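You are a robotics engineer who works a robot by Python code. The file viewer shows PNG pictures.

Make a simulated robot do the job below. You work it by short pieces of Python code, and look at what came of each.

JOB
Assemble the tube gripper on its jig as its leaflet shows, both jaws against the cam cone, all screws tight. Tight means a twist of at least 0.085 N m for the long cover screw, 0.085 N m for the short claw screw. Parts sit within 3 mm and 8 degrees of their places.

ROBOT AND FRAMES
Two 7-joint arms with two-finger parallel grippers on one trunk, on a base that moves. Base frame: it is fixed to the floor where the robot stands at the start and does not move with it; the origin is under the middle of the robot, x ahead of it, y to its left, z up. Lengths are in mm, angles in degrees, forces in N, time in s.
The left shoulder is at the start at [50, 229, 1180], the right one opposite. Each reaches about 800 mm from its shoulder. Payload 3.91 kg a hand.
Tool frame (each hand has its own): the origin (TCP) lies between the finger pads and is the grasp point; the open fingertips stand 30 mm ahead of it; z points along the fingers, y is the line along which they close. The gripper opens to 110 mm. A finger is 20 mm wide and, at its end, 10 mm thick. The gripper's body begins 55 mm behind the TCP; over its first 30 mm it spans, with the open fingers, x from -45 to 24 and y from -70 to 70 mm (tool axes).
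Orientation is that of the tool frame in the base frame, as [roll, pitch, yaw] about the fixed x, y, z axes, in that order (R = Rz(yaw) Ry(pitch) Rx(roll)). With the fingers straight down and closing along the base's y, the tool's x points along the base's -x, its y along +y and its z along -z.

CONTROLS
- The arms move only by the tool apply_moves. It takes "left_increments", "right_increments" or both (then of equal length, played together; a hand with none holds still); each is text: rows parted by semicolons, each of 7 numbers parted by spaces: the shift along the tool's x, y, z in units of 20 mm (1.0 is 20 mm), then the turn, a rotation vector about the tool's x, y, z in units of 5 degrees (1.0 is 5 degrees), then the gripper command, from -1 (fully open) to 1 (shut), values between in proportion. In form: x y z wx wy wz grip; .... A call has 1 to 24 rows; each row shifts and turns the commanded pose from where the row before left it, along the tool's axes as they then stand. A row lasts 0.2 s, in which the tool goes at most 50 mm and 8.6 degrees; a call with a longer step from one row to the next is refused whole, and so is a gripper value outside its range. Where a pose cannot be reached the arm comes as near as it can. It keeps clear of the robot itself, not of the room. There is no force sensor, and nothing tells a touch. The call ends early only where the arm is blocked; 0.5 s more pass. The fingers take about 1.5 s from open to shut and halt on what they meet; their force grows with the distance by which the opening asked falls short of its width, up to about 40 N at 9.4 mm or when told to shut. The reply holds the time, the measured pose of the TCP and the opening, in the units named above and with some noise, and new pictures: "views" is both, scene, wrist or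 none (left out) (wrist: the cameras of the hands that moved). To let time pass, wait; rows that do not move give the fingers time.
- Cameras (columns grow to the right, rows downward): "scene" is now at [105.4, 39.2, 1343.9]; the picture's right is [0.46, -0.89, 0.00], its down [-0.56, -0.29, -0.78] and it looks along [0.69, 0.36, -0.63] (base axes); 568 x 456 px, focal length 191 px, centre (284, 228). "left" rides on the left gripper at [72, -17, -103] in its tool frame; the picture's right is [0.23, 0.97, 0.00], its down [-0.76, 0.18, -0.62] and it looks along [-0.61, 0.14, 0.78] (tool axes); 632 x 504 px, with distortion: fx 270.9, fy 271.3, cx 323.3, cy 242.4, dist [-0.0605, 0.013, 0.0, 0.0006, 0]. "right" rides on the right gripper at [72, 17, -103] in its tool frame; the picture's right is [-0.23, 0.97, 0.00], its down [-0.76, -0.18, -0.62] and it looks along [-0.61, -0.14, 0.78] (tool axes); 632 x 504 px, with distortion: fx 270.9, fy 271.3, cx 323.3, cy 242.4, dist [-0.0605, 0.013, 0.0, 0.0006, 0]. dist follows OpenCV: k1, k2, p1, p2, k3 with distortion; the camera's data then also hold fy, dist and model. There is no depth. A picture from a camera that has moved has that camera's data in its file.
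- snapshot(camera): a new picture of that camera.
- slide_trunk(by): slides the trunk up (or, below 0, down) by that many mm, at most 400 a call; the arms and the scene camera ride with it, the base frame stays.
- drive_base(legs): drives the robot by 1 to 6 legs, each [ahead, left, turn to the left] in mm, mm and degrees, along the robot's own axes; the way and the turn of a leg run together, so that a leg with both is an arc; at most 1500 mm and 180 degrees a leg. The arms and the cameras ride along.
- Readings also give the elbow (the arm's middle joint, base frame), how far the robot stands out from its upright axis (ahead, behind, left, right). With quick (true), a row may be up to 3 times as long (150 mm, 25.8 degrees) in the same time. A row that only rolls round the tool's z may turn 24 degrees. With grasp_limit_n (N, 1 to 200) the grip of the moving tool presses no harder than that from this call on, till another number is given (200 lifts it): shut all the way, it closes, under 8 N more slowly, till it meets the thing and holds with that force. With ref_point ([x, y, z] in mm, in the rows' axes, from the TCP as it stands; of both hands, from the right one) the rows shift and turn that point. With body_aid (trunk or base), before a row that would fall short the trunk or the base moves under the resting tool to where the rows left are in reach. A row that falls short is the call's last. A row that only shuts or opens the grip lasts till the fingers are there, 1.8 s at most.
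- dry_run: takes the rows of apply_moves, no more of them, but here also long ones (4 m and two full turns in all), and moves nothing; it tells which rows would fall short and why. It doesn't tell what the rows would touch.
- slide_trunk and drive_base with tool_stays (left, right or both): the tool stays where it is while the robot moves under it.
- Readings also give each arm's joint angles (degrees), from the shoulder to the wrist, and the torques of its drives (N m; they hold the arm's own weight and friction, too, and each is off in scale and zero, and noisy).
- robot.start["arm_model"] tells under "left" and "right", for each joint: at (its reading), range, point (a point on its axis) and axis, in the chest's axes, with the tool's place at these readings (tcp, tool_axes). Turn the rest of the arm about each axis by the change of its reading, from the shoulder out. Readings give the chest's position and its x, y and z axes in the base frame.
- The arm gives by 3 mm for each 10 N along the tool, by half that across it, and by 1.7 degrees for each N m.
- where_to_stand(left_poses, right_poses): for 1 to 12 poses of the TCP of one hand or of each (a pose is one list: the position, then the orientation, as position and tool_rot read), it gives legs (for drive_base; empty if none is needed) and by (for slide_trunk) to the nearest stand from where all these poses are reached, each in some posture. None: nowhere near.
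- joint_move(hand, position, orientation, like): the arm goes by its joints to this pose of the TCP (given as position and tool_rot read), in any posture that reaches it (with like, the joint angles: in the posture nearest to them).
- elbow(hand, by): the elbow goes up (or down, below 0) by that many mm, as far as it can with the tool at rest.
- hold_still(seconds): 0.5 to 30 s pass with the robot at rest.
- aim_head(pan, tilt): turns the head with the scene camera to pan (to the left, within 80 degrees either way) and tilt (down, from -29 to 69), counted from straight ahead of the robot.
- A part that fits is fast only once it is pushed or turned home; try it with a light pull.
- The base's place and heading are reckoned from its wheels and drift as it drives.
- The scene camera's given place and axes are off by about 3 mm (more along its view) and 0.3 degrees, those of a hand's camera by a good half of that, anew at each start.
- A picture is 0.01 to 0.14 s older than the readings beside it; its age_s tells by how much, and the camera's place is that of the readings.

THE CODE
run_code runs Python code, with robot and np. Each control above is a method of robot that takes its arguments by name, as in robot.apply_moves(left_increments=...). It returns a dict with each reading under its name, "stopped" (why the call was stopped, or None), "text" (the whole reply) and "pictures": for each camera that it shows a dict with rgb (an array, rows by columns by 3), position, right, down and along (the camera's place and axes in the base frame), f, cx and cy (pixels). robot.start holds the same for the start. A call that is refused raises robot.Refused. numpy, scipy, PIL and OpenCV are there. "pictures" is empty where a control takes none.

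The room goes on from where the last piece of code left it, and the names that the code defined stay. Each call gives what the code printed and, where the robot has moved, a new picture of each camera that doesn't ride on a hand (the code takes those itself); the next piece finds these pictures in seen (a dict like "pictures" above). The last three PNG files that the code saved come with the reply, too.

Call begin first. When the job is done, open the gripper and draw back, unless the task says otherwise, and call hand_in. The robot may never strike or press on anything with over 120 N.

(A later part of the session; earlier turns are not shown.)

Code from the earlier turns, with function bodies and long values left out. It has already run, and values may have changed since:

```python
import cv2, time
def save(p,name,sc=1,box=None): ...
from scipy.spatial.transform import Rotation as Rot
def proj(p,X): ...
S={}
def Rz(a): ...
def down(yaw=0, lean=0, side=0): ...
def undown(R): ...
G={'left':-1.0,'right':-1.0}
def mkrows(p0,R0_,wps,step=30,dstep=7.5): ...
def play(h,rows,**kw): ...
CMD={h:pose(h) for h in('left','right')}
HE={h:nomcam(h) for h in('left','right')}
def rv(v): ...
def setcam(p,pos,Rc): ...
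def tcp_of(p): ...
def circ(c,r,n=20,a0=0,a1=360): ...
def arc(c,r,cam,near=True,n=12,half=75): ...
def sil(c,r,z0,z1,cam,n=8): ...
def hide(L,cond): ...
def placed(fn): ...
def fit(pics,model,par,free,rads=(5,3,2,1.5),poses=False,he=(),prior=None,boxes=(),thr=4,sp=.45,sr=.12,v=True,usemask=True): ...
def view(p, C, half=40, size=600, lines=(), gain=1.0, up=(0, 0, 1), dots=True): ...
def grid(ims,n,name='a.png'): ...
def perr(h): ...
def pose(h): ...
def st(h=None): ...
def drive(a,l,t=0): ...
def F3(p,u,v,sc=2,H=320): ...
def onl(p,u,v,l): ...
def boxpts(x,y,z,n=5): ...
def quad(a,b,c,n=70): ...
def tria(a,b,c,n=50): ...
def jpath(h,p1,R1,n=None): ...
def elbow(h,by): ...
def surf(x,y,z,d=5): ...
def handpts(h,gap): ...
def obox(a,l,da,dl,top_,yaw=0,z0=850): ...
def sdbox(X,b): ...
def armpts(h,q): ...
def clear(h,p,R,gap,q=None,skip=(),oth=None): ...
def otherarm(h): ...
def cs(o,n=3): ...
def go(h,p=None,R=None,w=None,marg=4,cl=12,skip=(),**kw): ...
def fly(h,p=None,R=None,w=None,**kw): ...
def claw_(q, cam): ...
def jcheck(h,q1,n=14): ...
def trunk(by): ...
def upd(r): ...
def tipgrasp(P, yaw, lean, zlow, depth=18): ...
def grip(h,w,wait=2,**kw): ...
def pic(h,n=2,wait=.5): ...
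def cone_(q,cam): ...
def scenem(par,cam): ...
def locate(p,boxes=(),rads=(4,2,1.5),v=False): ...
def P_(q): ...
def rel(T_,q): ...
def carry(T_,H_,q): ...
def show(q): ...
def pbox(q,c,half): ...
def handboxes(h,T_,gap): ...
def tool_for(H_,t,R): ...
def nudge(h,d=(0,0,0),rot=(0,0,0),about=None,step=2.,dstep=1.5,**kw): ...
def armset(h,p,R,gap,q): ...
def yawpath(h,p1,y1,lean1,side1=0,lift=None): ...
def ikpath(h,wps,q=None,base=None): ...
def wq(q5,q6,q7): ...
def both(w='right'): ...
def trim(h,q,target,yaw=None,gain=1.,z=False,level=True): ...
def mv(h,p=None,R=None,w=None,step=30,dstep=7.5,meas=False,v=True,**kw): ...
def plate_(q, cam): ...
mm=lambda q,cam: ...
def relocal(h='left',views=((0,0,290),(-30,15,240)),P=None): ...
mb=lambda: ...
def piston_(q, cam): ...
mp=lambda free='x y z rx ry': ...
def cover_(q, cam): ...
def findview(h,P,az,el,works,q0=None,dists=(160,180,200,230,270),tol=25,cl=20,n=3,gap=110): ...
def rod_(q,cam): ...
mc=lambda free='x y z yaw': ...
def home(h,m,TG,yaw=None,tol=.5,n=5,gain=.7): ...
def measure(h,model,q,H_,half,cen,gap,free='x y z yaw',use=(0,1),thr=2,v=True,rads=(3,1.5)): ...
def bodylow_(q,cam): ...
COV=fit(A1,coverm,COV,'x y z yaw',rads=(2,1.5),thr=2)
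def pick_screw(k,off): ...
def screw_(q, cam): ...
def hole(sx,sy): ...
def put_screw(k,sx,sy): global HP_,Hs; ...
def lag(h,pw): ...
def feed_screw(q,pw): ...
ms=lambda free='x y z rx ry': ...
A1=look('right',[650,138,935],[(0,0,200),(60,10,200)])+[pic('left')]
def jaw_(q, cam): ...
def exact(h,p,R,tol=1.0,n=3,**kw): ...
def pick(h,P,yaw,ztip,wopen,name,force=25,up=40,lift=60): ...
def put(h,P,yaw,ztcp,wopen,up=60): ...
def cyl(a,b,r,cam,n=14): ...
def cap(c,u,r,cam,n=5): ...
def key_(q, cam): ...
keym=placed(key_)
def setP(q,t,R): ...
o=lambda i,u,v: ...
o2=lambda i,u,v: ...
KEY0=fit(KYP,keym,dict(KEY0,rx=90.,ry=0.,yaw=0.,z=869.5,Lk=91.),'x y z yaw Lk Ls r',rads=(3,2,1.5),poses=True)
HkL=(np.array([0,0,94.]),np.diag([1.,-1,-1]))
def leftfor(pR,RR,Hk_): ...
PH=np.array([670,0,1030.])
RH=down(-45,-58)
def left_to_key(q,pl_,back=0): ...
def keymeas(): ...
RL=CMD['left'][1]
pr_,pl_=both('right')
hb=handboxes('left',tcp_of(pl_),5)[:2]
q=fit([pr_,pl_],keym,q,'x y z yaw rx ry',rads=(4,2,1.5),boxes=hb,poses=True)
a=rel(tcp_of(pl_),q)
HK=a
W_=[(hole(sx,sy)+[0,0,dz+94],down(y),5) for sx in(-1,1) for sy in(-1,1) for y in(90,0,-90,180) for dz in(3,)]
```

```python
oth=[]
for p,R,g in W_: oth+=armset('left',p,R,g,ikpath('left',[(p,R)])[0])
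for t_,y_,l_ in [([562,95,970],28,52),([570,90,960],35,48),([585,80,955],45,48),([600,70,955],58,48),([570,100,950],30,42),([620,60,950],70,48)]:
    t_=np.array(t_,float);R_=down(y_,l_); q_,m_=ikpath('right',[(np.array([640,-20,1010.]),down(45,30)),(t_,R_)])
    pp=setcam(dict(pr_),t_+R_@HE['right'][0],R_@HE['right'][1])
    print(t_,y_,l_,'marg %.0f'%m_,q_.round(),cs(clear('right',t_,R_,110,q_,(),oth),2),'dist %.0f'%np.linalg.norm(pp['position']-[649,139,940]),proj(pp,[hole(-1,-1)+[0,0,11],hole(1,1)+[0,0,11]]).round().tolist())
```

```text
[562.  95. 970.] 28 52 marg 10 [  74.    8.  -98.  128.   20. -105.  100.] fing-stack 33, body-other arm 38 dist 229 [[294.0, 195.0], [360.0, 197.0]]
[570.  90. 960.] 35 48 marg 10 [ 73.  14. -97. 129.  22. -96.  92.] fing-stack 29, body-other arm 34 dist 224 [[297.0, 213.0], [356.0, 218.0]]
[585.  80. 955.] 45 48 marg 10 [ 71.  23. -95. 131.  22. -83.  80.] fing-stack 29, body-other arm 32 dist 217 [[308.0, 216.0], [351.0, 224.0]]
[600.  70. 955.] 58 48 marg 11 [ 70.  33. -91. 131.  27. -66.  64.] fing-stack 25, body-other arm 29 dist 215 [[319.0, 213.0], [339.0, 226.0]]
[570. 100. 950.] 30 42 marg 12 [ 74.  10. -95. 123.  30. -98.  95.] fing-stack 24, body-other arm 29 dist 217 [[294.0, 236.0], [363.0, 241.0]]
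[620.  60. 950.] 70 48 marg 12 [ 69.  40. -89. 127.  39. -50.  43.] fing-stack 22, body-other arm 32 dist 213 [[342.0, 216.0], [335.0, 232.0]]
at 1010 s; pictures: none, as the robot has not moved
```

```python
UVS=[(316,70),(316,140),(316,200),(130,110),(500,130),(180,90),(450,90)]
fly('right',[640,-20,1010],down(45,30),w=110); fly('right',[572,90,968],down(35,51),step=15); st('right')
COV['scr']=1
def head_(q,cam):  # origin: centre of the head's top
    return sil(np.zeros(2),q['r'],-q['h']+.5,-.8,cam,5)+[arc(np.array([0,0,-.3]),q['r']-.2,cam,False,9,70)]+([arc(np.array([0,0,-q['h']+.2]),q['r']-.1,cam,True,7,60)] if q.get('low',0) else [])
headm=placed(head_)
po=pic('right'); locate(po,v=True); HD={}
for p in A1: locate(p)
for k in[(-1,-1),(1,-1),(1,1),(-1,1)]:
    c=hole(*k); HD[k]=fit(A1+[po],headm,dict(x=c[0],y=c[1],z=940.5,yaw=0,r=4.6,h=5.5),'x y z r',rads=(2,1.5),thr=2,boxes=[pbox(COV,[sx*10.5,sy*30.7,5.8],[4.2,16.6,5.7]) for sx in(-1,1) for sy in(-1,1)]); print(k,P_(HD[k])[0]-c)
def key2_(q,cam): return cyl((0,0,1.5+q.get('hid',0)),(0,0,60),q['r'],cam,24)+([cap(np.zeros(3),(0,0,-1),q['r']*.9,cam)] if not q.get('hid',0) else [])
key2m=placed(key2_); KEY=dict(KEY0,r=2.45)
def mk(free='x y z',hid=0,v=True): return measure('left',key2m,dict(KEY,hid=hid),HK,[3,3,45],[0,0,45],5,free=free,rads=(2.5,1.5),v=v)
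def keypose(tip,yaw):
    R=rv([0,0,0])@down(yaw); Rk_=R@HK[1]; R=Rot.align_vectors([[0,0,1]],[Rk_[:,2]])[0].as_matrix()@R
    return np.array(tip,float)-R@HK[0],R
T0=P_(HD[(-1,-1)])[0]; KP_=[]
for y_ in(90,0,-90,-180):
    fly('left',*keypose(T0+[0,0,14],y_),step=10); q,pw,po=mk('x y z rx ry'); a=rel(tcp_of(pw),q); print('   in hand',a[0],a[1][:,2]); KP_.append((q,pw,po))
grid([view(p,T0+[0,0,12],(20,20),300,[key2m(q,p['position'])],gain=1.5) for i in(1,2) for q,*pp in KP_ for p in [pp[i-1]]],4)
```

```text
right [571.2  90.7 968.5] [35.12 50.8  -0.2 ] gap 109.3 q [71.9, 13.9, -94.5, 130.0, 19.7, -98.1, 90.5] elb [ 634. -227. 1071.]
located right n 370 vs reading [ 0.62 -0.73 -0.35] [-0.08 -0.05 -0.05]
x=627.43(0.09) y=100.85(0.11) z=940.11(0.14) r=4.62(0.07) | n [19, 19, 19, 19] med px [0.36 0.46 0.59 0.15]
(-1, -1) [-0.16  0.06 10.57]
x=670.70(0.14) y=100.65(0.10) z=939.65(0.17) r=4.96(0.09) | n [16, 19, 14, 7] med px [0.1  0.11 0.23 0.2 ]
(1, -1) [-0.09 -0.21 10.1 ]
x=670.71(0.15) y=176.38(0.11) z=939.48(0.17) r=4.82(0.11) | n [18, 18, 14, 5] med px [0.07 0.11 0.13 0.18]
(1, 1) [ 0.04 -0.58  9.93]
x=627.64(0.08) y=176.87(0.11) z=940.62(0.16) r=4.59(0.06) | n [19, 16, 19, 19] med px [0.12 0.47 0.18 0.85]
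(-1, 1) [ 0.17 -0.02 11.07]
x 628.11 y 98.19 z 953.39 yaw -88.57 rx -0.12 ry 0.33 | fit-carried [ 0.  -0.9 -1. ] | tcp-cmd [ 0.3 -1.7  0.8]
   in hand [ 2.53  0.36 94.95] [ 0. -0. -1.]
x 626.91 y 100.48 z 953.61 yaw -178.72 rx 0.20 ry 0.01 | fit-carried [ 0.  0. -1.] | tcp-cmd [-0.8 -0.1  0.3]
   in hand [ 1.6   0.4  94.98] [-0.01  0.   -1.  ]
x 628.00 y 102.28 z 953.05 yaw 91.82 rx -0.44 ry 0.05 | fit-carried [-0.2  1.1 -0.4] | tcp-cmd [ 0.4  0.4 -0.7]
   in hand [ 2.72  0.2  94.35] [-0.  0. -1.]
x 629.51 y 99.84 z 954.13 yaw 1.23 rx -0.23 ry -0.71 | fit-carried [ 0.8  0.2 -0.2] | tcp-cmd [ 0.2 -1.   0.2]
   in hand [ 2.37  0.23 94.14] [-0.  0. -1.]
at 1030 s; pictures: scene, a.png
```

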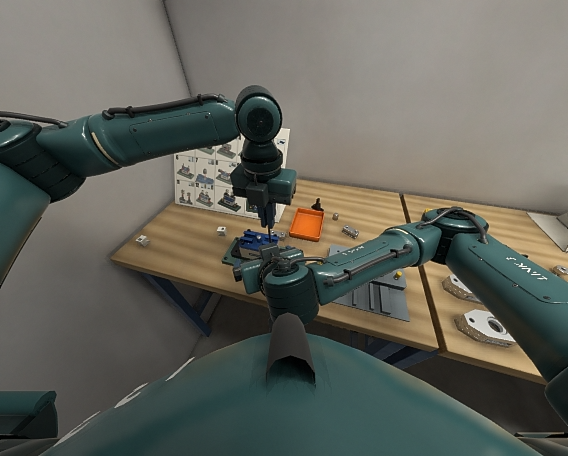

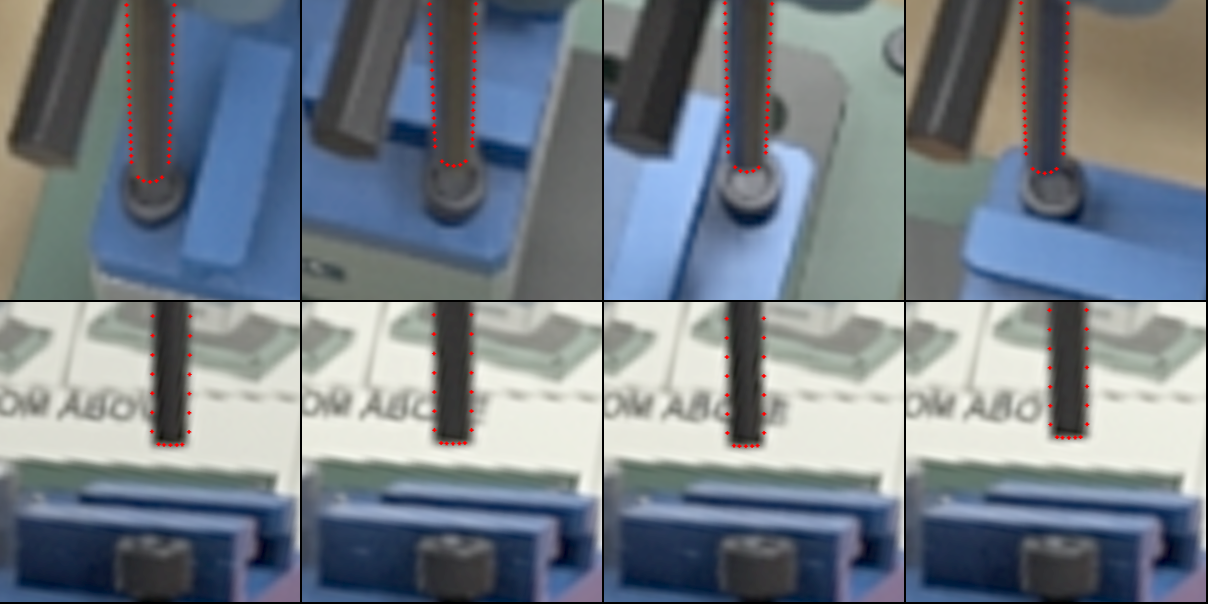

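```python
HK=(np.array([2.35,.3,94.6]),np.diag([1.,-1,-1]))
HT={k:hole(*k)+[0,0,10.6] for k in HD}; T0=HT[(-1,-1)]
fly('left',*keypose(T0+[0,0,14],-60),step=10); fly('left',*keypose(T0+[0,0,14],100),step=10); go('left',*keypose(T0+[0,0,3],100),step=3)
q,pw,po=home('left',lambda:mk(''),T0,tol=.4,n=7); l0=lag('left',pw); p1=po
nudge('left',[0,0,-(q['z']-T0[2])-2.5],step=1); q,pw,po=mk(''); print('depth',T0[2]-q['z'],'lag',lag('left',pw)-l0)
grid([view(p,T0+[0,0,2],(14,14),400,gain=1.7) for p in (p1,po,pw)],3)
```

```text
x 627.79 y 99.86 z 942.97 yaw -80.22 rx 0.11 ry -0.30 | fit-carried [0. 0. 0.] | tcp-cmd [-0.1 -0.5 -0.2]
x 627.92 y 99.78 z 944.03 yaw -80.17 rx 0.10 ry -0.24 | fit-carried [0. 0. 0.] | tcp-cmd [ 0.2 -1.3  0.9]
x 627.87 y 99.79 z 944.00 yaw -80.19 rx 0.09 ry -0.25 | fit-carried [0. 0. 0.] | tcp-cmd [ 0.4 -2.   0.8]
x 627.63 y 100.88 z 943.90 yaw -80.17 rx 0.11 ry -0.28 | fit-carried [0. 0. 0.] | tcp-cmd [ 0.4 -1.6  0.7]
x 627.80 y 100.54 z 939.14 yaw -80.13 rx 0.09 ry -0.30 | fit-carried [0. 0. 0.] | tcp-cmd [ 0.5 -1.8  2.2]
depth 1.0037870865304512 lag 1.4947167750297012
at 1045 s; pictures: scene, a.png
```

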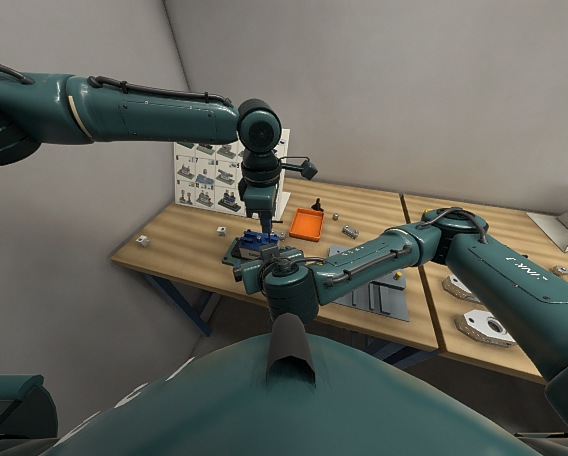

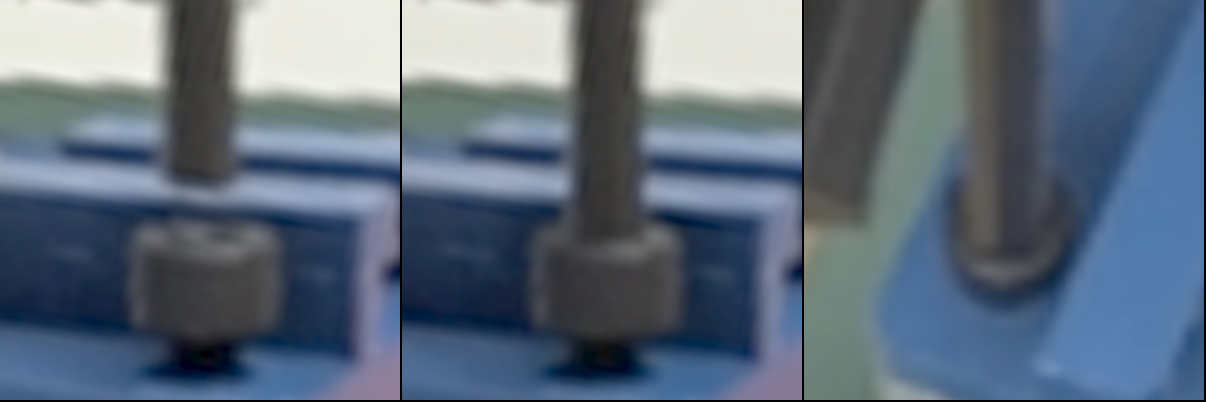

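```python
def turn(h,deg,dz=0.,Htip=None,dstep=8.):
    p,R=CMD[h]; c=p+R@(HK[0] if Htip is None else Htip); n=int(np.ceil(abs(deg)/dstep)); wps=[]
    for i in range(1,n+1):
        Q=Rz(deg*i/n); wps.append((c+Q@(p-c)+[0,0,dz*i/n],Q@R,G[h]))
    ok=play(h,mkrows(p,R,wps,step=30,dstep=8.5)); CMD[h]=wps[-1][:2] if ok else pose(h)
    if not ok: raise Exception('short')
def kstate(tag=''):
    q,pw,po=mk('',v=False); e=Rot.from_matrix(tcp_of(pw)[1]@CMD['left'][1].T).as_rotvec(degrees=True)
    print(tag,'tip',(P_(q)[0]-T0).round(2),'lag %.1f'%lag('left',pw),'rot err',e.round(1),'q7 %.0f'%S['left_joint angles'][6],'t7',S['left_joint torques'][6],'gap',S['left_finger_gap']); return q,pw,po
nudge('left',[0,0,-1.5]); ims=[]
for i in range(6):
    turn('left',-15); q,pw,po=kstate(); ims.append(view(po,T0+[0,0,0],(10,12),200,gain=1.7))
grid(ims,6)
```

```text
tip [ 0.26 -0.4  -0.86] lag 3.9 rot err [-0.1 -0.7  0.1] q7 146 t7 -0.02 gap 4.3
 tip [ 0.21 -0.3  -0.9 ] lag 3.8 rot err [-0.4 -0.3 -0. ] q7 130 t7 0.02 gap 4.3
 tip [ 0.25  0.44 -1.82] lag 2.9 rot err [-0.2 -0.6 -0.1] q7 116 t7 0.01 gap 4.3
 tip [ 0.26  0.15 -1.25] lag 3.5 rot err [-0.1 -0.6  0.1] q7 101 t7 0.03 gap 4.3
 tip [ 0.4   0.22 -1.43] lag 3.3 rot err [-0.1 -0.5  0. ] q7 86 t7 0.03 gap 4.3
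 tip [ 0.5   0.04 -1.23] lag 3.5 rot err [-0.1 -0.5 -0. ] q7 72 t7 -0.01 gap 4.3
at 1053 s; pictures: scene, a.png
```

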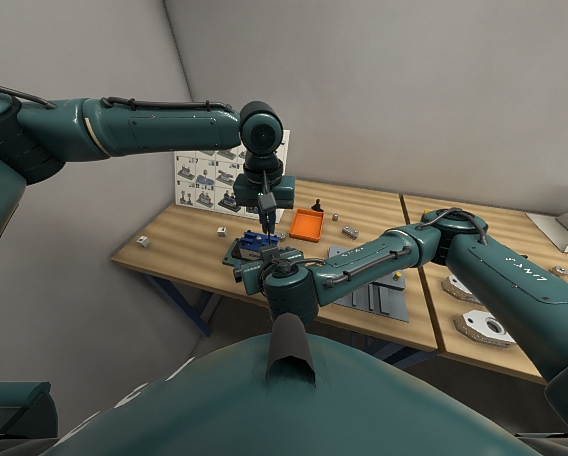

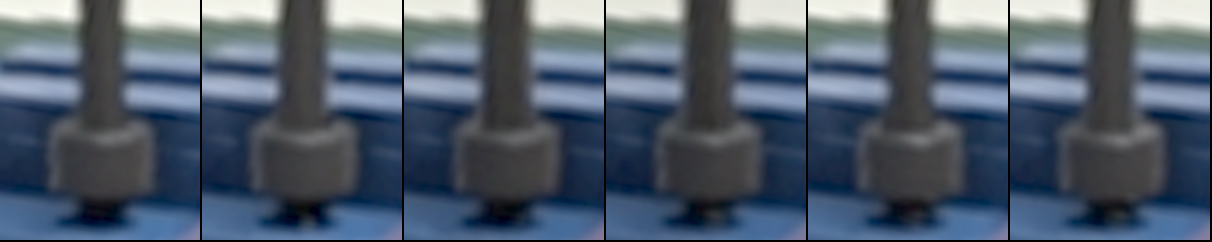

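```python
def headz(po,k,z0,boxes=()):
    c=hole(*k); h_=fit([po],headm,dict(x=c[0],y=c[1],z=z0,yaw=0,r=4.7,h=5.5,low=1),'z',rads=(2,1.2),thr=2,v=False); return h_['z']
ims=[view(p1,T0+[0,0,-2],(10,12),200,gain=1.7)]
for i in range(5):
    turn('left',-42); q,pw,po=kstate(); ims.append(view(po,T0+[0,0,-2],(10,12),200,gain=1.7))
grid(ims,6)
```

```text
tip [-0.05  0.15 -1.75] lag 3.0 rot err [-0.1 -0.8 -0.1] q7 30 t7 0.02 gap 4.3
 tip [ 0.31  0.07 -1.9 ] lag 2.9 rot err [ 0.1 -0.6  0.2] q7 -11 t7 -0.01 gap 4.3
 tip [ 0.47  0.49 -1.5 ] lag 3.2 rot err [-0.2 -0.5 -0.1] q7 -53 t7 -0.05 gap 4.3
 tip [ 0.14  0.25 -1.72] lag 3.0 rot err [-0.3 -0.7 -0. ] q7 -94 t7 0.03 gap 4.3
 tip [ 0.72  0.07 -2.27] lag 2.5 rot err [-0.3 -0.5  0. ] q7 -137 t7 -0.02 gap 4.3
at 1064 s; pictures: scene, a.png
```

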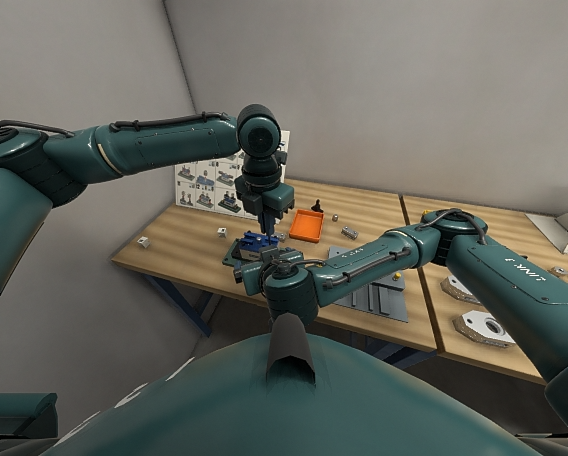

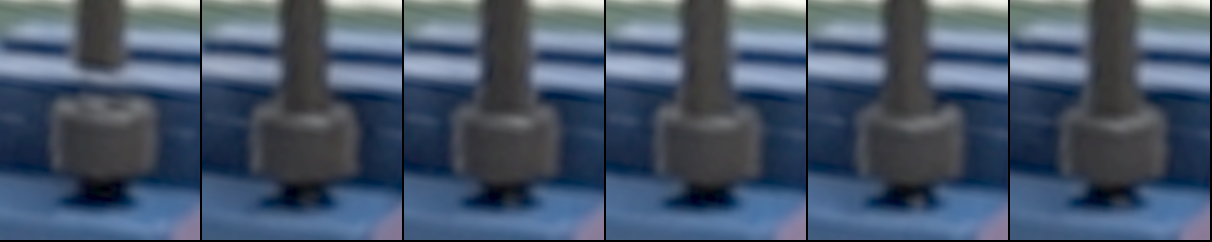

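```python
RAILS=[pbox(COV,[sx*10.5,sy*30.7,5.8],[4.2,16.6,5.7]) for sx in(-1,1) for sy in(-1,1)]
def kyaw(): return undown(CMD['left'][1])[0]
YAW=[-200.]   # unwrapped yaw of the key hand
def kturn(deg,dz=0.): turn('left',deg,dz); YAW[0]+=deg
def t7(n=4):
    v=[]
    for i in range(n): play('left',[[0,0,0,0,0,0,G['left']]]); v.append(S['left_joint torques'][6])
    return float(np.mean(v))
def headtop(po,pw,c,z0,r=4.7):
    def hm(q,cam):
        a=np.degrees(np.arctan2(cam[1],cam[0])); return [circ((0,0,-.3),q['r']-.2,5,a+105,a+135),circ((0,0,-.3),q['r']-.2,5,a-135,a-105),hide(arc(np.array([0,0,-5.3]),q['r']-.1,cam,True,9,55),q['nolow'])]
    return fit([po],placed(hm),dict(x=c[0],y=c[1],z=z0,yaw=0,r=r,nolow=z0-c[2]<6.5),'z',rads=(1.5,1.),thr=2,v=False,boxes=RAILS,prior=dict(z=.7))['z']
def seat(T,press=3.8,tries=4):
    for a in range(tries):
        q,pw,po=mk('',v=False); nudge('left',T+[0,0,2.6]-P_(q)[0],step=2)
        q,pw,po=home('left',lambda:mk('',v=False),T,tol=.45,n=7); l0=lag('left',pw); e0=(P_(q)[0]-T).round(2); top_=po
        nudge('left',[0,0,-(q['z']-T[2])-press],step=1); q,pw,po=mk('',v=False); e=P_(q)[0]-T
        ok=np.hypot(e[0],e[1])<1.0 and e[2]<-.45
        if ok: return e,l0,top_
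        print('   missed',e0,e.round(2)); nudge('left',[0,0,lag('left',pw)-l0+2.5],step=2)
    raise Exception('key not seated')
def unseat(up=4.):
    q,pw,po=mk('',v=False); nudge('left',[0,0,lag('left',pw)+up],step=1.5)
def stroke(k,deg=300,pitch=1.05):
    global T0
    T0=HT[k]; unseat(); kturn(100-YAW[0]); e,l0,top_=seat(T0); zt=headtop(top_,None,hole(*k),T0[2])
    out=[]
    for i in range(3):
        kturn(-deg/3,-pitch*deg/3/360); q,pw,po=mk('',v=False); out.append('%s t7 %.2f'%((P_(q)[0]-T0).round(1),t7(2)))
    print(k,'head %.2f seen %.2f'%(T0[2]-929.55,zt-929.55),'seat',e.round(1),*out)
    HT[k]=T0-[0,0,pitch*deg/360]; return view(po,hole(*k)+[0,0,7],(10,12),200,gain=1.7)
k=(-1,-1); HT[k]=HT[k]-[0,0,.9]; t0=time.time()
ims=[stroke(k) for i in range(3)]; grid(ims,6); print(time.time()-t0)
```

```text
(-1, -1) head 9.70 seen 9.91 seat [ 0.3 -0.7 -1.1] [ 0.2  0.2 -3.9] t7 -0.01 [ 0.3  0.5 -4.4] t7 0.01 [ 0.7 -0.2 -4.4] t7 0.01
(-1, -1) head 8.82 seen 8.96 seat [ 0.3 -0.4 -3.6] [ 0.3  0.3 -3.5] t7 0.01 [ 0.5  0.1 -4.1] t7 0.01 [ 0.6 -0.6 -4.5] t7 -0.02
(-1, -1) head 7.95 seen 8.12 seat [ 0.1 -0.6 -3.6] [-0.1 -0.2 -3.7] t7 0.03 [ 0.2 -0.3 -4.3] t7 -0.01 [ 0.5 -0.2 -3.7] t7 0.03
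386.7244086265564
at 1144 s; pictures: scene, a.png
```

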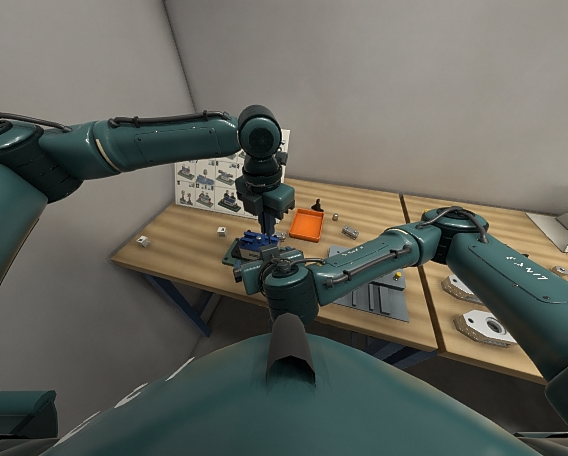

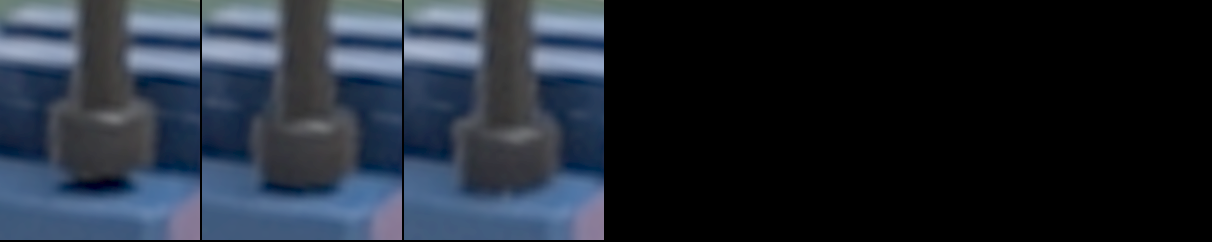

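```python
def unseat(T,up=2.6):
    q,pw,po=mk('',v=False); nudge('left',[0,0,max(0,lag('left',pw))+T[2]+up-q['z']],step=1.5)
def fine(k,maxdeg=300,inc=10,lim=.10,pitch=1.05):
    v=[];d=0
    while d<maxdeg:
        kturn(-inc,-pitch*inc/360); d+=inc; HT[k]=HT[k]-[0,0,pitch*inc/360]; x=S['left_joint torques'][6]; v.append(x)
        if abs(x)>lim*.8:
            x=t7(4); v.append(('avg',round(x,3)))
            if abs(x)>lim: print('deg',d,v); return True
    print('deg',d,'max |t7|',max(abs(x) for x in v if not isinstance(x,tuple)),[x for x in v if isinstance(x,tuple)]); return False
def reseat(k):
    global T0
    T0=HT[k]; unseat(T0); kturn(100-YAW[0]); e,l0,top_=seat(T0,press=5); print(k,'head %.2f seen %.2f'%(T0[2]-929.55,headtop(top_,None,hole(*k),T0[2])-929.55),'seat',e.round(1))
for i in range(3):
    reseat(k)
    if fine(k,inc=15 if i==0 else 8): break
q,pw,po=kstate(); print(S['left_joint torques'],YAW)
grid([view(po,hole(*k)+[0,0,7],(12,12),300,gain=1.7),view(pw,P_(q)[0]+[0,0,50],(45,45),300,[keym(q,pw['position'])],gain=1.5)],2)
```

```text
missed [ 0.19 -0.3   2.42] [0.62 0.7  0.37]
(-1, -1) head 7.07 seen 7.31 seat [ 0.1 -0.8 -3.3]
deg 300 max |t7| 0.16 [('avg', -0.1)]
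(-1, -1) head 6.20 seen 6.38 seat [-0.2 -0.2 -0.7]
deg 80 [-0.05, -0.07, -0.07, -0.08, -0.04, -0.03, -0.04, -0.1, ('avg', -0.083), -0.15, ('avg', -0.08), -0.19, ('avg', -0.125)]
 tip [ 0.31  0.64 -3.41] lag 6.8 rot err [-0.  -0.5 -0.7] q7 80 t7 -0.09 gap 4.3
[11.45, 1.14, 5.78, -1.6, -0.03, -0.02, -0.09] [20.0]
at 1215 s; pictures: scene, a.png
```

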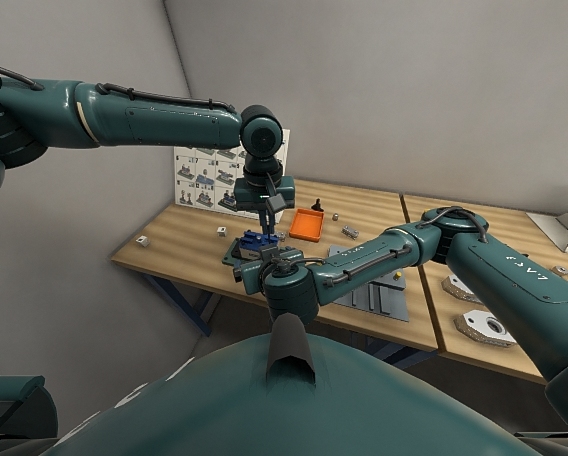

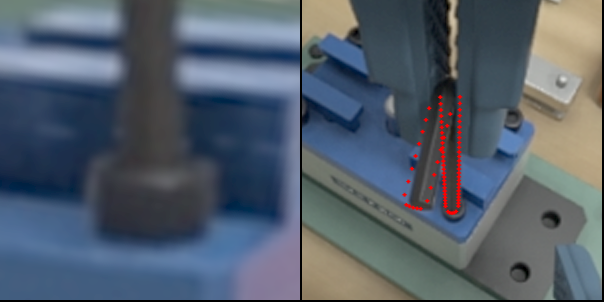

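```python
for i in range(14):
    kturn(-4); x0=S['left_joint torques'][6]; x=t7(6); e=perr('left')[1]
    print(i,x0,'%.3f'%x,e.round(1),S['left_finger_gap'],S['left_joint angles'][6])
    if x<-.22: break
q,pw,po=kstate()
grid([view(po,hole(*k)+[0,0,7],(12,12),300,gain=1.7),view(pw,P_(q)[0]+[0,0,50],(45,45),300,[keym(q,pw['position'])],gain=1.5)],2)
```

```text
0 -0.21 -0.155 [-0.  -0.3 -0.6] 4.3 75.8
1 -0.22 -0.152 [-0.1 -0.1 -0.8] 4.3 71.5
2 -0.28 -0.152 [-0.  -0.4 -0.8] 4.3 67.9
3 -0.25 -0.155 [-0.1 -0.4 -1. ] 4.3 63.9
4 -0.3 -0.190 [-0.  -0.3 -0.9] 4.3 60.0
5 -0.31 -0.185 [ 0.1 -0.  -0.9] 4.3 55.9
6 -0.29 -0.192 [-0.  -0.2 -0.8] 4.3 52.0
7 -0.33 -0.197 [ 0.2 -0.2 -0.8] 4.3 48.6
8 -0.39 -0.185 [ 0.1  0.1 -0.7] 4.4 44.5
9 -0.33 -0.225 [ 0.2  0.  -0.6] 4.4 40.5
 tip [ 0.38  0.75 -3.61] lag 6.6 rot err [ 0.1 -0.4 -0.7] q7 40 t7 -0.2 gap 4.4
at 1239 s; pictures: scene, a.png
```

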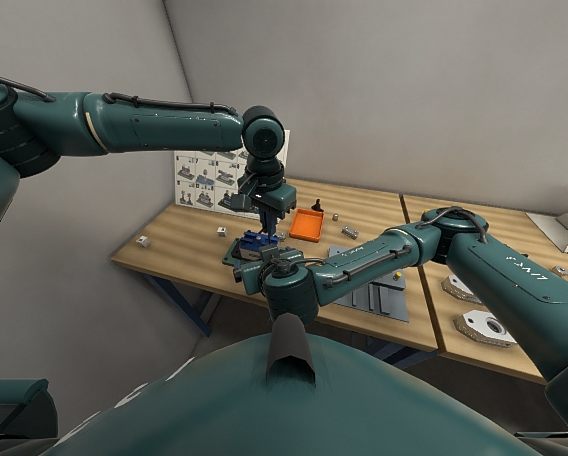

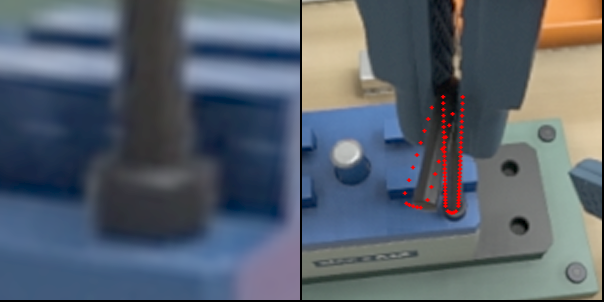

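```python
import inspect
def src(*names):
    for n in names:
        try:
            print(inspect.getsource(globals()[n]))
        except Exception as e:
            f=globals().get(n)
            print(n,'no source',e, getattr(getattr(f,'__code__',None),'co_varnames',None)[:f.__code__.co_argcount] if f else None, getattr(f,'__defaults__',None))
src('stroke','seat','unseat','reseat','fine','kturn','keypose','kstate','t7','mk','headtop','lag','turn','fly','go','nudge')
print(HT,YAW,HK)
```

```text
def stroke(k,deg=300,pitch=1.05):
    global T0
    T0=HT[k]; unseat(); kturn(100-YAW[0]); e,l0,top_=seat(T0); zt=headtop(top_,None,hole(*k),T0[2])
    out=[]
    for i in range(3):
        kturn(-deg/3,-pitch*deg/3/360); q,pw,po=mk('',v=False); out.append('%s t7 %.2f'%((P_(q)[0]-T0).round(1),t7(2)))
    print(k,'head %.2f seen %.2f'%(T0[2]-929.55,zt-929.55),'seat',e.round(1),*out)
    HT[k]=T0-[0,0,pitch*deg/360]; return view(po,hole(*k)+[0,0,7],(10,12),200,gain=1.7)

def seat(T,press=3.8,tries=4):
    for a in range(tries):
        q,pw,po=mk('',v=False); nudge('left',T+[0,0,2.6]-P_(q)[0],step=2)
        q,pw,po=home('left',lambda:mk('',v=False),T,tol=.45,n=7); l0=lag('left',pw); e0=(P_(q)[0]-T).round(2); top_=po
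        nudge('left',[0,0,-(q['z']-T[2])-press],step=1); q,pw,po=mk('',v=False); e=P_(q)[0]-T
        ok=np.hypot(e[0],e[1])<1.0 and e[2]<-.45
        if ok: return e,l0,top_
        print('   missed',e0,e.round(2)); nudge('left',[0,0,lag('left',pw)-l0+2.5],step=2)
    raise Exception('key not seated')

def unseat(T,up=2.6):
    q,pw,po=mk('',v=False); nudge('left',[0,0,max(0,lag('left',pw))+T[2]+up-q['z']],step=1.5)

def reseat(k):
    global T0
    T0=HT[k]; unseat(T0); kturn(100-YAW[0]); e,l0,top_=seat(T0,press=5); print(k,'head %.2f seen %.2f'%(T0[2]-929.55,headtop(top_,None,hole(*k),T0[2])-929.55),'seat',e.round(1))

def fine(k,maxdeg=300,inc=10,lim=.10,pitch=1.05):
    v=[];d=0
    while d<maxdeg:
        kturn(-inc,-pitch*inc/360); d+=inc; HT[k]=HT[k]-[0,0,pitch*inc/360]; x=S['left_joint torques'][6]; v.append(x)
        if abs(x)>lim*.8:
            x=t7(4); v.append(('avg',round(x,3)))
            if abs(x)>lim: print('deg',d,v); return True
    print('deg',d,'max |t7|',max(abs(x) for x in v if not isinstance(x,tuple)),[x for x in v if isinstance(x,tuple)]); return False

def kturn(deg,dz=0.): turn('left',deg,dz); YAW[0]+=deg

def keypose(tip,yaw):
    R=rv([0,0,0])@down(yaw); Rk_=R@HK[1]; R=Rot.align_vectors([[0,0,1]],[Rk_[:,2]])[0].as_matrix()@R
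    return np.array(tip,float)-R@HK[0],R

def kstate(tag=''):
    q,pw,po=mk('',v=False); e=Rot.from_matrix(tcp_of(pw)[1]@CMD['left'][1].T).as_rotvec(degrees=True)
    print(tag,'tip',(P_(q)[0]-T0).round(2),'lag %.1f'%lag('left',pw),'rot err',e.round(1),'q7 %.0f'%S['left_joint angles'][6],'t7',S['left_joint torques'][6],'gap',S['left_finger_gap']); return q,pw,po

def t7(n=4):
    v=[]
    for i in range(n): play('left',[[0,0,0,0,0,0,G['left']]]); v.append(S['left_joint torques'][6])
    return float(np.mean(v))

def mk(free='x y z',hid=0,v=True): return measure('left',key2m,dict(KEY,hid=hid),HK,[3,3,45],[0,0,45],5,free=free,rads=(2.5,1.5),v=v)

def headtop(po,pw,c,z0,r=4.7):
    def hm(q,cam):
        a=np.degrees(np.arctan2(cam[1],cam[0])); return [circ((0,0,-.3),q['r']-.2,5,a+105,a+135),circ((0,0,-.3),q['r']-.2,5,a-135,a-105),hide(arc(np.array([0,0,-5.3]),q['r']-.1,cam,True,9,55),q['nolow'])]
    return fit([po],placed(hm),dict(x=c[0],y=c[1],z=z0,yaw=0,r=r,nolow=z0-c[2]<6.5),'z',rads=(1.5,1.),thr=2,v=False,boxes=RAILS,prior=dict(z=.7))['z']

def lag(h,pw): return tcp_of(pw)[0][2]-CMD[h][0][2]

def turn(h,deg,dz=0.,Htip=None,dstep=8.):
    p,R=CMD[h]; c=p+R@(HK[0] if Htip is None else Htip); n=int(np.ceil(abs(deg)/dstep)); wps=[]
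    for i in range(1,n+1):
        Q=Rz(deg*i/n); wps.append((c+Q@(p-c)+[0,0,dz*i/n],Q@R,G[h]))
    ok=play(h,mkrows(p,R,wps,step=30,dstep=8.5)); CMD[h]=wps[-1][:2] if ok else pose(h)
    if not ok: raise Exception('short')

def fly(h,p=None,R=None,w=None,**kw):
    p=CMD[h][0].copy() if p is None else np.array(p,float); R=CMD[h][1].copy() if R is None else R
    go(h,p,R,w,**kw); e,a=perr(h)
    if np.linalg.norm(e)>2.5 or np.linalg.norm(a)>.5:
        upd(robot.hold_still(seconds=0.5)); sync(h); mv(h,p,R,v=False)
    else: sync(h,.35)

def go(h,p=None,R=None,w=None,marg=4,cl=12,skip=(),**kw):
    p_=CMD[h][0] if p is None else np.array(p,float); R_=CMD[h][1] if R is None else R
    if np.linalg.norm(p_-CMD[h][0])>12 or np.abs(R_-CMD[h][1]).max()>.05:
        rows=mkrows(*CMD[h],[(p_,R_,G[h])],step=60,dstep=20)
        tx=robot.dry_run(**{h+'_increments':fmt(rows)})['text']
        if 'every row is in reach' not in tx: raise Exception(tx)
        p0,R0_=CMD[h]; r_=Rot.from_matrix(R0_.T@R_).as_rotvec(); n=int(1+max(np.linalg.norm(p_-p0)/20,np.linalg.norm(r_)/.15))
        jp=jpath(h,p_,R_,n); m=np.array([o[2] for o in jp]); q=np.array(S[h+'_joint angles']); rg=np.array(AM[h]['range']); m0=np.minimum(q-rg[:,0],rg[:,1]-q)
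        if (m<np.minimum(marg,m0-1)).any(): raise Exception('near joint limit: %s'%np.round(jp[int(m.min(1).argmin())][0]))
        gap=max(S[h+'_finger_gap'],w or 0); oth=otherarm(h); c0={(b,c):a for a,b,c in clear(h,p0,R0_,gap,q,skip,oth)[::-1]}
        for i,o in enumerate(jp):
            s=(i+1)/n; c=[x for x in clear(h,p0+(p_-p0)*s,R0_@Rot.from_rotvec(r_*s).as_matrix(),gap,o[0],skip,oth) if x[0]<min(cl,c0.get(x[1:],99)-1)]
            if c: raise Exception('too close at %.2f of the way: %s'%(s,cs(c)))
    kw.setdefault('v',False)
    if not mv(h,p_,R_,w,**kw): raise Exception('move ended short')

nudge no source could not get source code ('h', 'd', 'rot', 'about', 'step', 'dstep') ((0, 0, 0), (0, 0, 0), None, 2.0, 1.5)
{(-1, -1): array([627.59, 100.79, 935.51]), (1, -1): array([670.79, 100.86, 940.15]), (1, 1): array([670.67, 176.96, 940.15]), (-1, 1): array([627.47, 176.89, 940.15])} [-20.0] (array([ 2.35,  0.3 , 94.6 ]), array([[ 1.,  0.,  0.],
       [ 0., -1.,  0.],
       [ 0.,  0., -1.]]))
at 1239 s; pictures: none, as the robot has not moved
```

```python
def stroke(k,deg=300,pitch=1.05,press=3.8):
    global T0
    T0=HT[k]; unseat(T0); kturn(100-YAW[0]); e,l0,top_=seat(T0,press=press); zt=headtop(top_,None,hole(*k),T0[2])
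    out=[]
    for i in range(3):
        kturn(-deg/3,-pitch*deg/3/360); q,pw,po=mk('',v=False); out.append('%s t7 %.2f'%((P_(q)[0]-T0).round(1),t7(2)))
    print(k,'head %.2f seen %.2f'%(T0[2]-929.55,zt-929.55),'seat',e.round(1),*out)
    HT[k]=T0-[0,0,pitch*deg/360]; return view(po,hole(*k)+[0,0,7],(10,12),200,gain=1.7)
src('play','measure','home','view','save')
T0=HT[(-1,-1)]
print('t7',t7(6)); kstate('before')
for i in range(3):
    kturn(1.5); x=t7(4); print(YAW,x)
    if x>-.05: break
kstate('eased')
```

```text
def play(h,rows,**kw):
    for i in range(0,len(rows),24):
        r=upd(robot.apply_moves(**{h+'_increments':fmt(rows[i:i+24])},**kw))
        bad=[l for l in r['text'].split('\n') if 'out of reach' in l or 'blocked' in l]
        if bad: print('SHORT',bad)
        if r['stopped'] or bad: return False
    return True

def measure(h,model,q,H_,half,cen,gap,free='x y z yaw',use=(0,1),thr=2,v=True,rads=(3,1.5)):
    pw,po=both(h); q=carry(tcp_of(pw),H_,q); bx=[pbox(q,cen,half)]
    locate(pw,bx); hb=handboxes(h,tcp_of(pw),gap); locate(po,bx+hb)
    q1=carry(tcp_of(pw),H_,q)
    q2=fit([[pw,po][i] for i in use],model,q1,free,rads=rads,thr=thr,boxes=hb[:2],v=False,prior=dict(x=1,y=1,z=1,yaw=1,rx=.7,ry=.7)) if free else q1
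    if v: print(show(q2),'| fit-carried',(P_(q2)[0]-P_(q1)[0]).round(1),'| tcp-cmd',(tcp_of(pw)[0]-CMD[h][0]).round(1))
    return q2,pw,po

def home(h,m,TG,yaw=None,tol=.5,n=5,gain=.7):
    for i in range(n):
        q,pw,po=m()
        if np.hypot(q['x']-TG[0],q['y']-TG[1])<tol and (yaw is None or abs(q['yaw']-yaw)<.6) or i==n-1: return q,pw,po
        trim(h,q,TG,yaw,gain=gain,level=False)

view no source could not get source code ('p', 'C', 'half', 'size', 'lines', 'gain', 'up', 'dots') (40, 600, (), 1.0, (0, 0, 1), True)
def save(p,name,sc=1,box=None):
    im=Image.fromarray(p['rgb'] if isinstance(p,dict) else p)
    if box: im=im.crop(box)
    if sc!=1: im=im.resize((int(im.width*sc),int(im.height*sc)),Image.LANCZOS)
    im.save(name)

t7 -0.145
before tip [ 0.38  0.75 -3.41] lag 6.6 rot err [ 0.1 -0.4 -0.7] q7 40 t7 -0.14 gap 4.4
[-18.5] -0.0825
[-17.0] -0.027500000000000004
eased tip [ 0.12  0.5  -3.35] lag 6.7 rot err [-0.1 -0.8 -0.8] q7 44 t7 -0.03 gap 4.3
at 1245 s; pictures: scene
```

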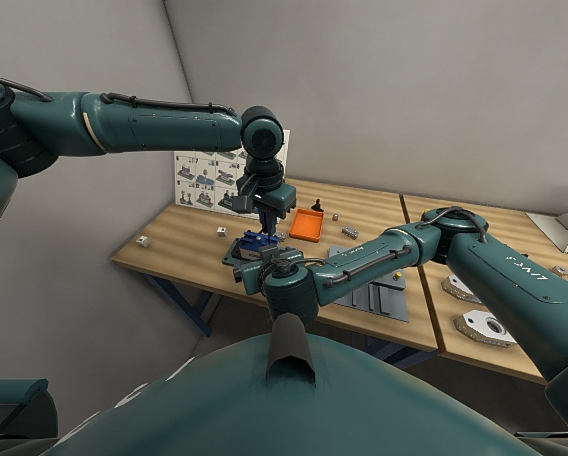

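```python
unseat(T0,up=4); kstate('up')
nudge('left',[0,0,12],step=3); 
k=(1,1)
print(cs(clear('left',*keypose(HT[k]+[0,0,14],YAW[0]),5,np.array(S['left_joint angles']),(),otherarm('left'))[:4]))
for y in (100,40,-20,-80,-140,-200):
    p_,R_=keypose(HT[k]+[0,0,-8],y)
    print(y,cs(clear('left',p_,R_,5,np.array(S['left_joint angles']),(),otherarm('left'))[:3]))
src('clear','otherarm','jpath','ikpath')
```

```text
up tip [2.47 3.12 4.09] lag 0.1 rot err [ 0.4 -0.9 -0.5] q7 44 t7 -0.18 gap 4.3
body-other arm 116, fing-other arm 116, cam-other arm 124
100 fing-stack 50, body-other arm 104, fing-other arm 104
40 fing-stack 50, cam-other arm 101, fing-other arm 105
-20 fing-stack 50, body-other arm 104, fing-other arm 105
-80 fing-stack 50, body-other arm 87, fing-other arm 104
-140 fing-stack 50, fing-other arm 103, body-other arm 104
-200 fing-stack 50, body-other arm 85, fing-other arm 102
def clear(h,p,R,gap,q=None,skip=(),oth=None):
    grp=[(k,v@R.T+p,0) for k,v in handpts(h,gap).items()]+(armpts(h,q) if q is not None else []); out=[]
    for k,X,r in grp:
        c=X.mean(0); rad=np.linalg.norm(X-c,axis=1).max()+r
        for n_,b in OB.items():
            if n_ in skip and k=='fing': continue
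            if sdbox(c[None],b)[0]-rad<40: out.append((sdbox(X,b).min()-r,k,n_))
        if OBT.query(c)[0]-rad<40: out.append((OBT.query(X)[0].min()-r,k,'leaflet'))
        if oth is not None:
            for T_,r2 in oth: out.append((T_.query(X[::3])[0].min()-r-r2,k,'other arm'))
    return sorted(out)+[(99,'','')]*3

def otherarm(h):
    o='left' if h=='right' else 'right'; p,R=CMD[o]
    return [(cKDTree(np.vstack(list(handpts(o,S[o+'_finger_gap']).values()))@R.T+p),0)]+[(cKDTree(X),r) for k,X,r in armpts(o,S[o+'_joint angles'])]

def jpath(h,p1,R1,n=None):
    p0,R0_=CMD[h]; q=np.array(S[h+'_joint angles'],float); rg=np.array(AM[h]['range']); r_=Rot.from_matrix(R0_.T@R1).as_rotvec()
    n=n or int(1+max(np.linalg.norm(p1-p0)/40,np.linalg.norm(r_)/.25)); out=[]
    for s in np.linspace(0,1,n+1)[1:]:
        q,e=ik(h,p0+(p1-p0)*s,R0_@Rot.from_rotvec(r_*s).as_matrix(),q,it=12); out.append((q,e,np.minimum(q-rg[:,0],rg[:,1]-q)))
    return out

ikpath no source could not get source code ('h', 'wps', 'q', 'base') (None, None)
at 1250 s; pictures: scene
```

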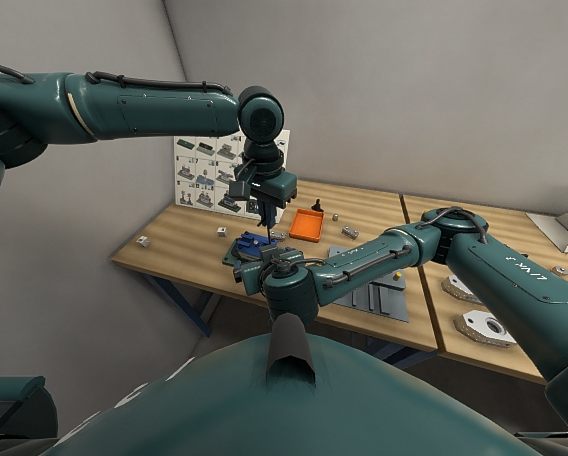

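```python
def t7s(n=6):
    v=[]
    for i in range(n): play('left',[[0,0,0,0,0,0,G['left']]]); v.append(S['left_joint torques'][6])
    return np.array(v)
print('rest',t7s(8),S['left_joint angles'])
for d in (-4,-4,-4,-4,-4,-4,4,4,4,-4,-4):
    kturn(d); x=S['left_joint torques'][6]; v=t7s(6); print(d,YAW,x,v,round(v.mean(),3),S['left_joint angles'][6])
```

```text
rest [-0.03  0.    0.03 -0.01 -0.01  0.03  0.02  0.01] [109.2, 21.2, -99.8, 99.5, 107.0, -84.5, 42.6]
-4 [-21.0] -0.02 [ 0.01  0.01 -0.01  0.01  0.   -0.01] 0.002 39.4
-4 [-25.0] -0.02 [0.04 0.05 0.01 0.03 0.   0.02] 0.025 35.5
-4 [-29.0] 0.01 [0.04 0.01 0.02 0.02 0.04 0.03] 0.027 31.6
-4 [-33.0] -0.01 [ 0.03  0.01 -0.02  0.    0.02  0.  ] 0.007 27.7
-4 [-37.0] 0.0 [0.09 0.03 0.   0.01 0.01 0.  ] 0.023 23.8
-4 [-41.0] 0.06 [ 0.03 -0.01  0.01  0.   -0.02 -0.02] -0.002 19.9
4 [-37.0] 0.07 [-0.03  0.    0.02 -0.02  0.03  0.  ] 0.0 23.0
4 [-33.0] 0.07 [-0.06 -0.02  0.02  0.02  0.01  0.02] -0.002 27.0
4 [-29.0] 0.02 [-0.02  0.    0.01  0.    0.02  0.  ] 0.002 30.9
-4 [-33.0] -0.02 [ 0.01 -0.03  0.03  0.   -0.01 -0.02] -0.003 27.1
-4 [-37.0] 0.0 [ 0.06  0.04  0.03  0.03  0.01 -0.02] 0.025 23.2
at 1278 s; pictures: scene
```

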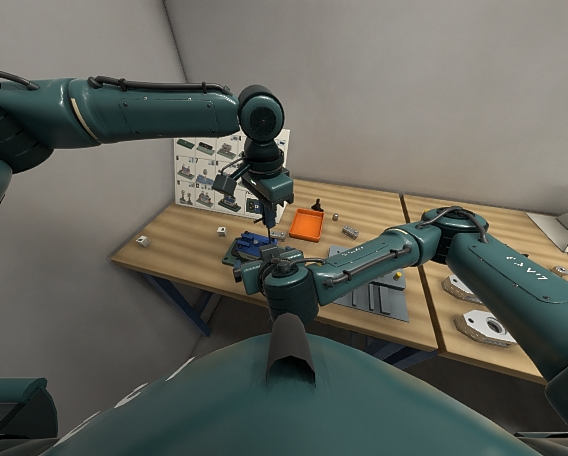

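```python
import time
k=(1,1); T0=HT[k]
p_,R_=keypose(HT[k]+[0,0,16],YAW[0])
pc=CMD['left'][0].copy(); pc[2]=max(pc[2],p_[2]); print(pc,p_)
fly('left',pc); fly('left',p_,R_)
t0=time.time()
q,pw,po=kstate('over')
ims=[stroke(k)]
print(time.time()-t0)
save(np.hstack([np.array(i) for i in ims]),'a.png'); save(po,'b.png')
```

```text
[ 632.09   99.55 1050.75] [ 672.37  175.3  1050.75]
over tip [-0.41 -0.11 16.12] lag 0.2 rot err [0.2 0.  0.1] q7 9 t7 0.01 gap 4.3
(1, 1) head 10.60 seen 10.60 seat [-0.8 -0.3 -4.1] [-0.6  0.8 -3.3] t7 -0.01 [-0.2  1.  -3.2] t7 0.02 [-0.9 -0.3 -3.7] t7 -0.01
133.06392288208008
at 1306 s; pictures: scene, a.png, b.png
```

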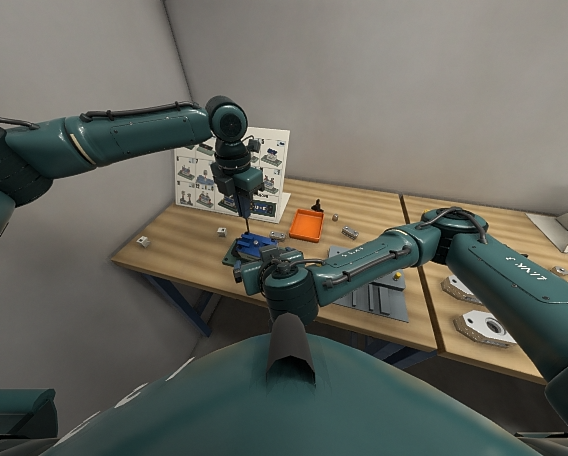

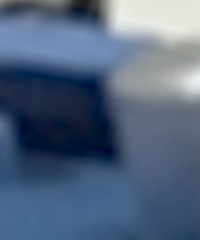

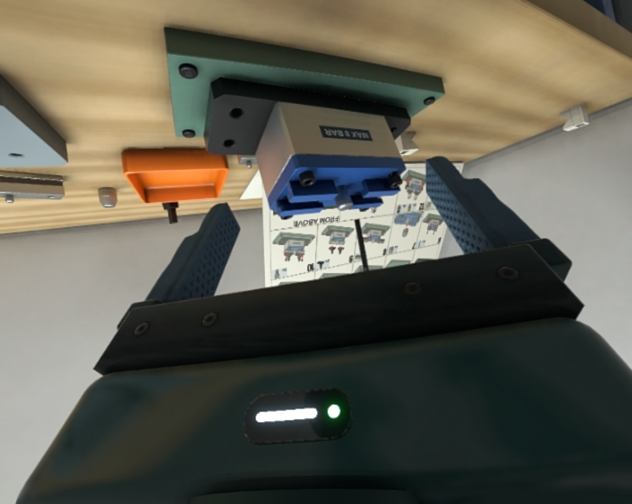

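```python
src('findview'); print(UVS)
print(S['right_joint angles'],CMD['right'][0],undown(CMD['right'][1]))
```

```text
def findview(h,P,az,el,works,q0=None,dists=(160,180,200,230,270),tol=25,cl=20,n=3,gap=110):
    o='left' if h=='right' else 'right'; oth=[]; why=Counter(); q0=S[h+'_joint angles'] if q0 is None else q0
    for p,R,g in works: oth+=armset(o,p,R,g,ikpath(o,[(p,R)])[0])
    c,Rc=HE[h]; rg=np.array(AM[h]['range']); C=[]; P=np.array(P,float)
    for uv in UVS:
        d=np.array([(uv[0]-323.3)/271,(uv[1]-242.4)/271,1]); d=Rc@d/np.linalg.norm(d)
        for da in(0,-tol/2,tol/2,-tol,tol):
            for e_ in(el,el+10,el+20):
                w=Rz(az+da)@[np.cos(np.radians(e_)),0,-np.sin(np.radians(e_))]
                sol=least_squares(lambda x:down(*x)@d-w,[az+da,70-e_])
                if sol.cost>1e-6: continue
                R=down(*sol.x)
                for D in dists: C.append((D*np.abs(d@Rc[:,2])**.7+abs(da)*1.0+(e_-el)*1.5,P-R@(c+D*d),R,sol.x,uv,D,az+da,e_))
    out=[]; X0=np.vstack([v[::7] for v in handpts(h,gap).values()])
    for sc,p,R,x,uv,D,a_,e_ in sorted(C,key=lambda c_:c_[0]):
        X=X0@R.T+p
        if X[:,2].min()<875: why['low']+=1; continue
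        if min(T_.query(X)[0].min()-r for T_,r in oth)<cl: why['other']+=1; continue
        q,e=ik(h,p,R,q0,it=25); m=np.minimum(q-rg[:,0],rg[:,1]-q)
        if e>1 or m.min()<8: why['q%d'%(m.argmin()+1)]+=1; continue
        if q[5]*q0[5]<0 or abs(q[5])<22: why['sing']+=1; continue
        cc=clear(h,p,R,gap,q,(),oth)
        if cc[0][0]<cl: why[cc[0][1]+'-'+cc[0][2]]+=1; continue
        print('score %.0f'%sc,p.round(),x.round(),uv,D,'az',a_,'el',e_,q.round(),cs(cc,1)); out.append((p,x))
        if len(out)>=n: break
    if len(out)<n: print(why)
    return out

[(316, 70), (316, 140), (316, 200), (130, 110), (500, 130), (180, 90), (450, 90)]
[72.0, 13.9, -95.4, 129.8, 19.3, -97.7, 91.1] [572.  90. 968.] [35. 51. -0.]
at 1306 s; pictures: none, as the robot has not moved
```

```python
def works_for(k): return [keypose(HT[k]+[0,0,-8],y)+(5,) for y in (100,50,0,-50,-100,-150,-200)]
t0=time.time()
Vs={}
for kk,az in (((1,1),90),((1,1),60),((1,-1),90)):
    print(kk,az); Vs[kk,az]=findview('right',HT[kk]-[0,0,2],az,15,works_for(kk),tol=12,n=3)
print(time.time()-t0)
```

```text
(1, 1) 90
score 201 [756.  68. 985.] [68. 50.] (500, 130) 230 az 96.0 el 15 [  93.   37. -106.  103.   69.  -28.   26.] fing-stack 25
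score 204 [ 719.   63. 1006.] [64. 60.] (450, 90) 230 az 84.0 el 15 [ 86.  43. -99. 116.  37. -32.  54.] fing-stack 36
score 207 [767.  78. 985.] [74. 50.] (500, 130) 230 az 102 el 15 [  97.   34. -111.   96.   91.  -22.    3.] fing-stack 32
(1, 1) 60
score 172 [652. 136. 989.] [66. 58.] (316, 140) 180 az 60 el 15 [ 81.  28. -97. 117.  29. -45.  63.] body-other arm 21
score 178 [ 646.  112. 1020.] [63. 69.] (316, 70) 200 az 60 el 15 [ 79.  34. -96. 125.  10. -46.  76.] body-other arm 36
score 178 [647. 138. 989.] [60. 58.] (316, 140) 180 az 54.0 el 15 [ 79.  26. -95. 118.  25. -54.  69.] fing-stack 21
(1, -1) 90
score 159 [751.  40. 973.] [68. 50.] (500, 130) 180 az 96.0 el 15 [  94.   42. -109.  106.   68.  -25.   26.] fing-stack 21
score 170 [744.  13. 978.] [62. 50.] (500, 130) 200 az 90 el 15 [  90.   48. -103.  113.   57.  -32.   36.] body-other arm 34
score 176 [735.   5. 978.] [56. 50.] (500, 130) 200 az 84.0 el 15 [ 86.  49. -99. 118.  47. -40.  48.] body-other arm 30
8.119846105575562
at 1306 s; pictures: none, as the robot has not moved
```

```python
k=(1,1)
for i in range(2): stroke(k)
q,pw,po=kstate('end'); save(pw,'a.png')
```

```text
(1, 1) head 9.72 seen 9.72 seat [ 0.  -1.  -2.9] [ 0.6  1.2 -3. ] t7 0.02 [ 1.1 -0.7 -4. ] t7 0.01 [-0.7 -1.6 -2.9] t7 0.04
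(1, 1) head 8.85 seen 8.85 seat [-0.8  0.4 -4.6] [-0.4  1.5 -3.4] t7 0.01 [ 1.8  2.  -4.7] t7 0.02 [ 0.7  0.5 -3. ] t7 0.00
end tip [ 0.71  0.49 -3.05] lag 4.7 rot err [ 0.  -0.2  0.1] q7 -152 t7 0.04 gap 4.3
at 1361 s; pictures: scene, a.png
```

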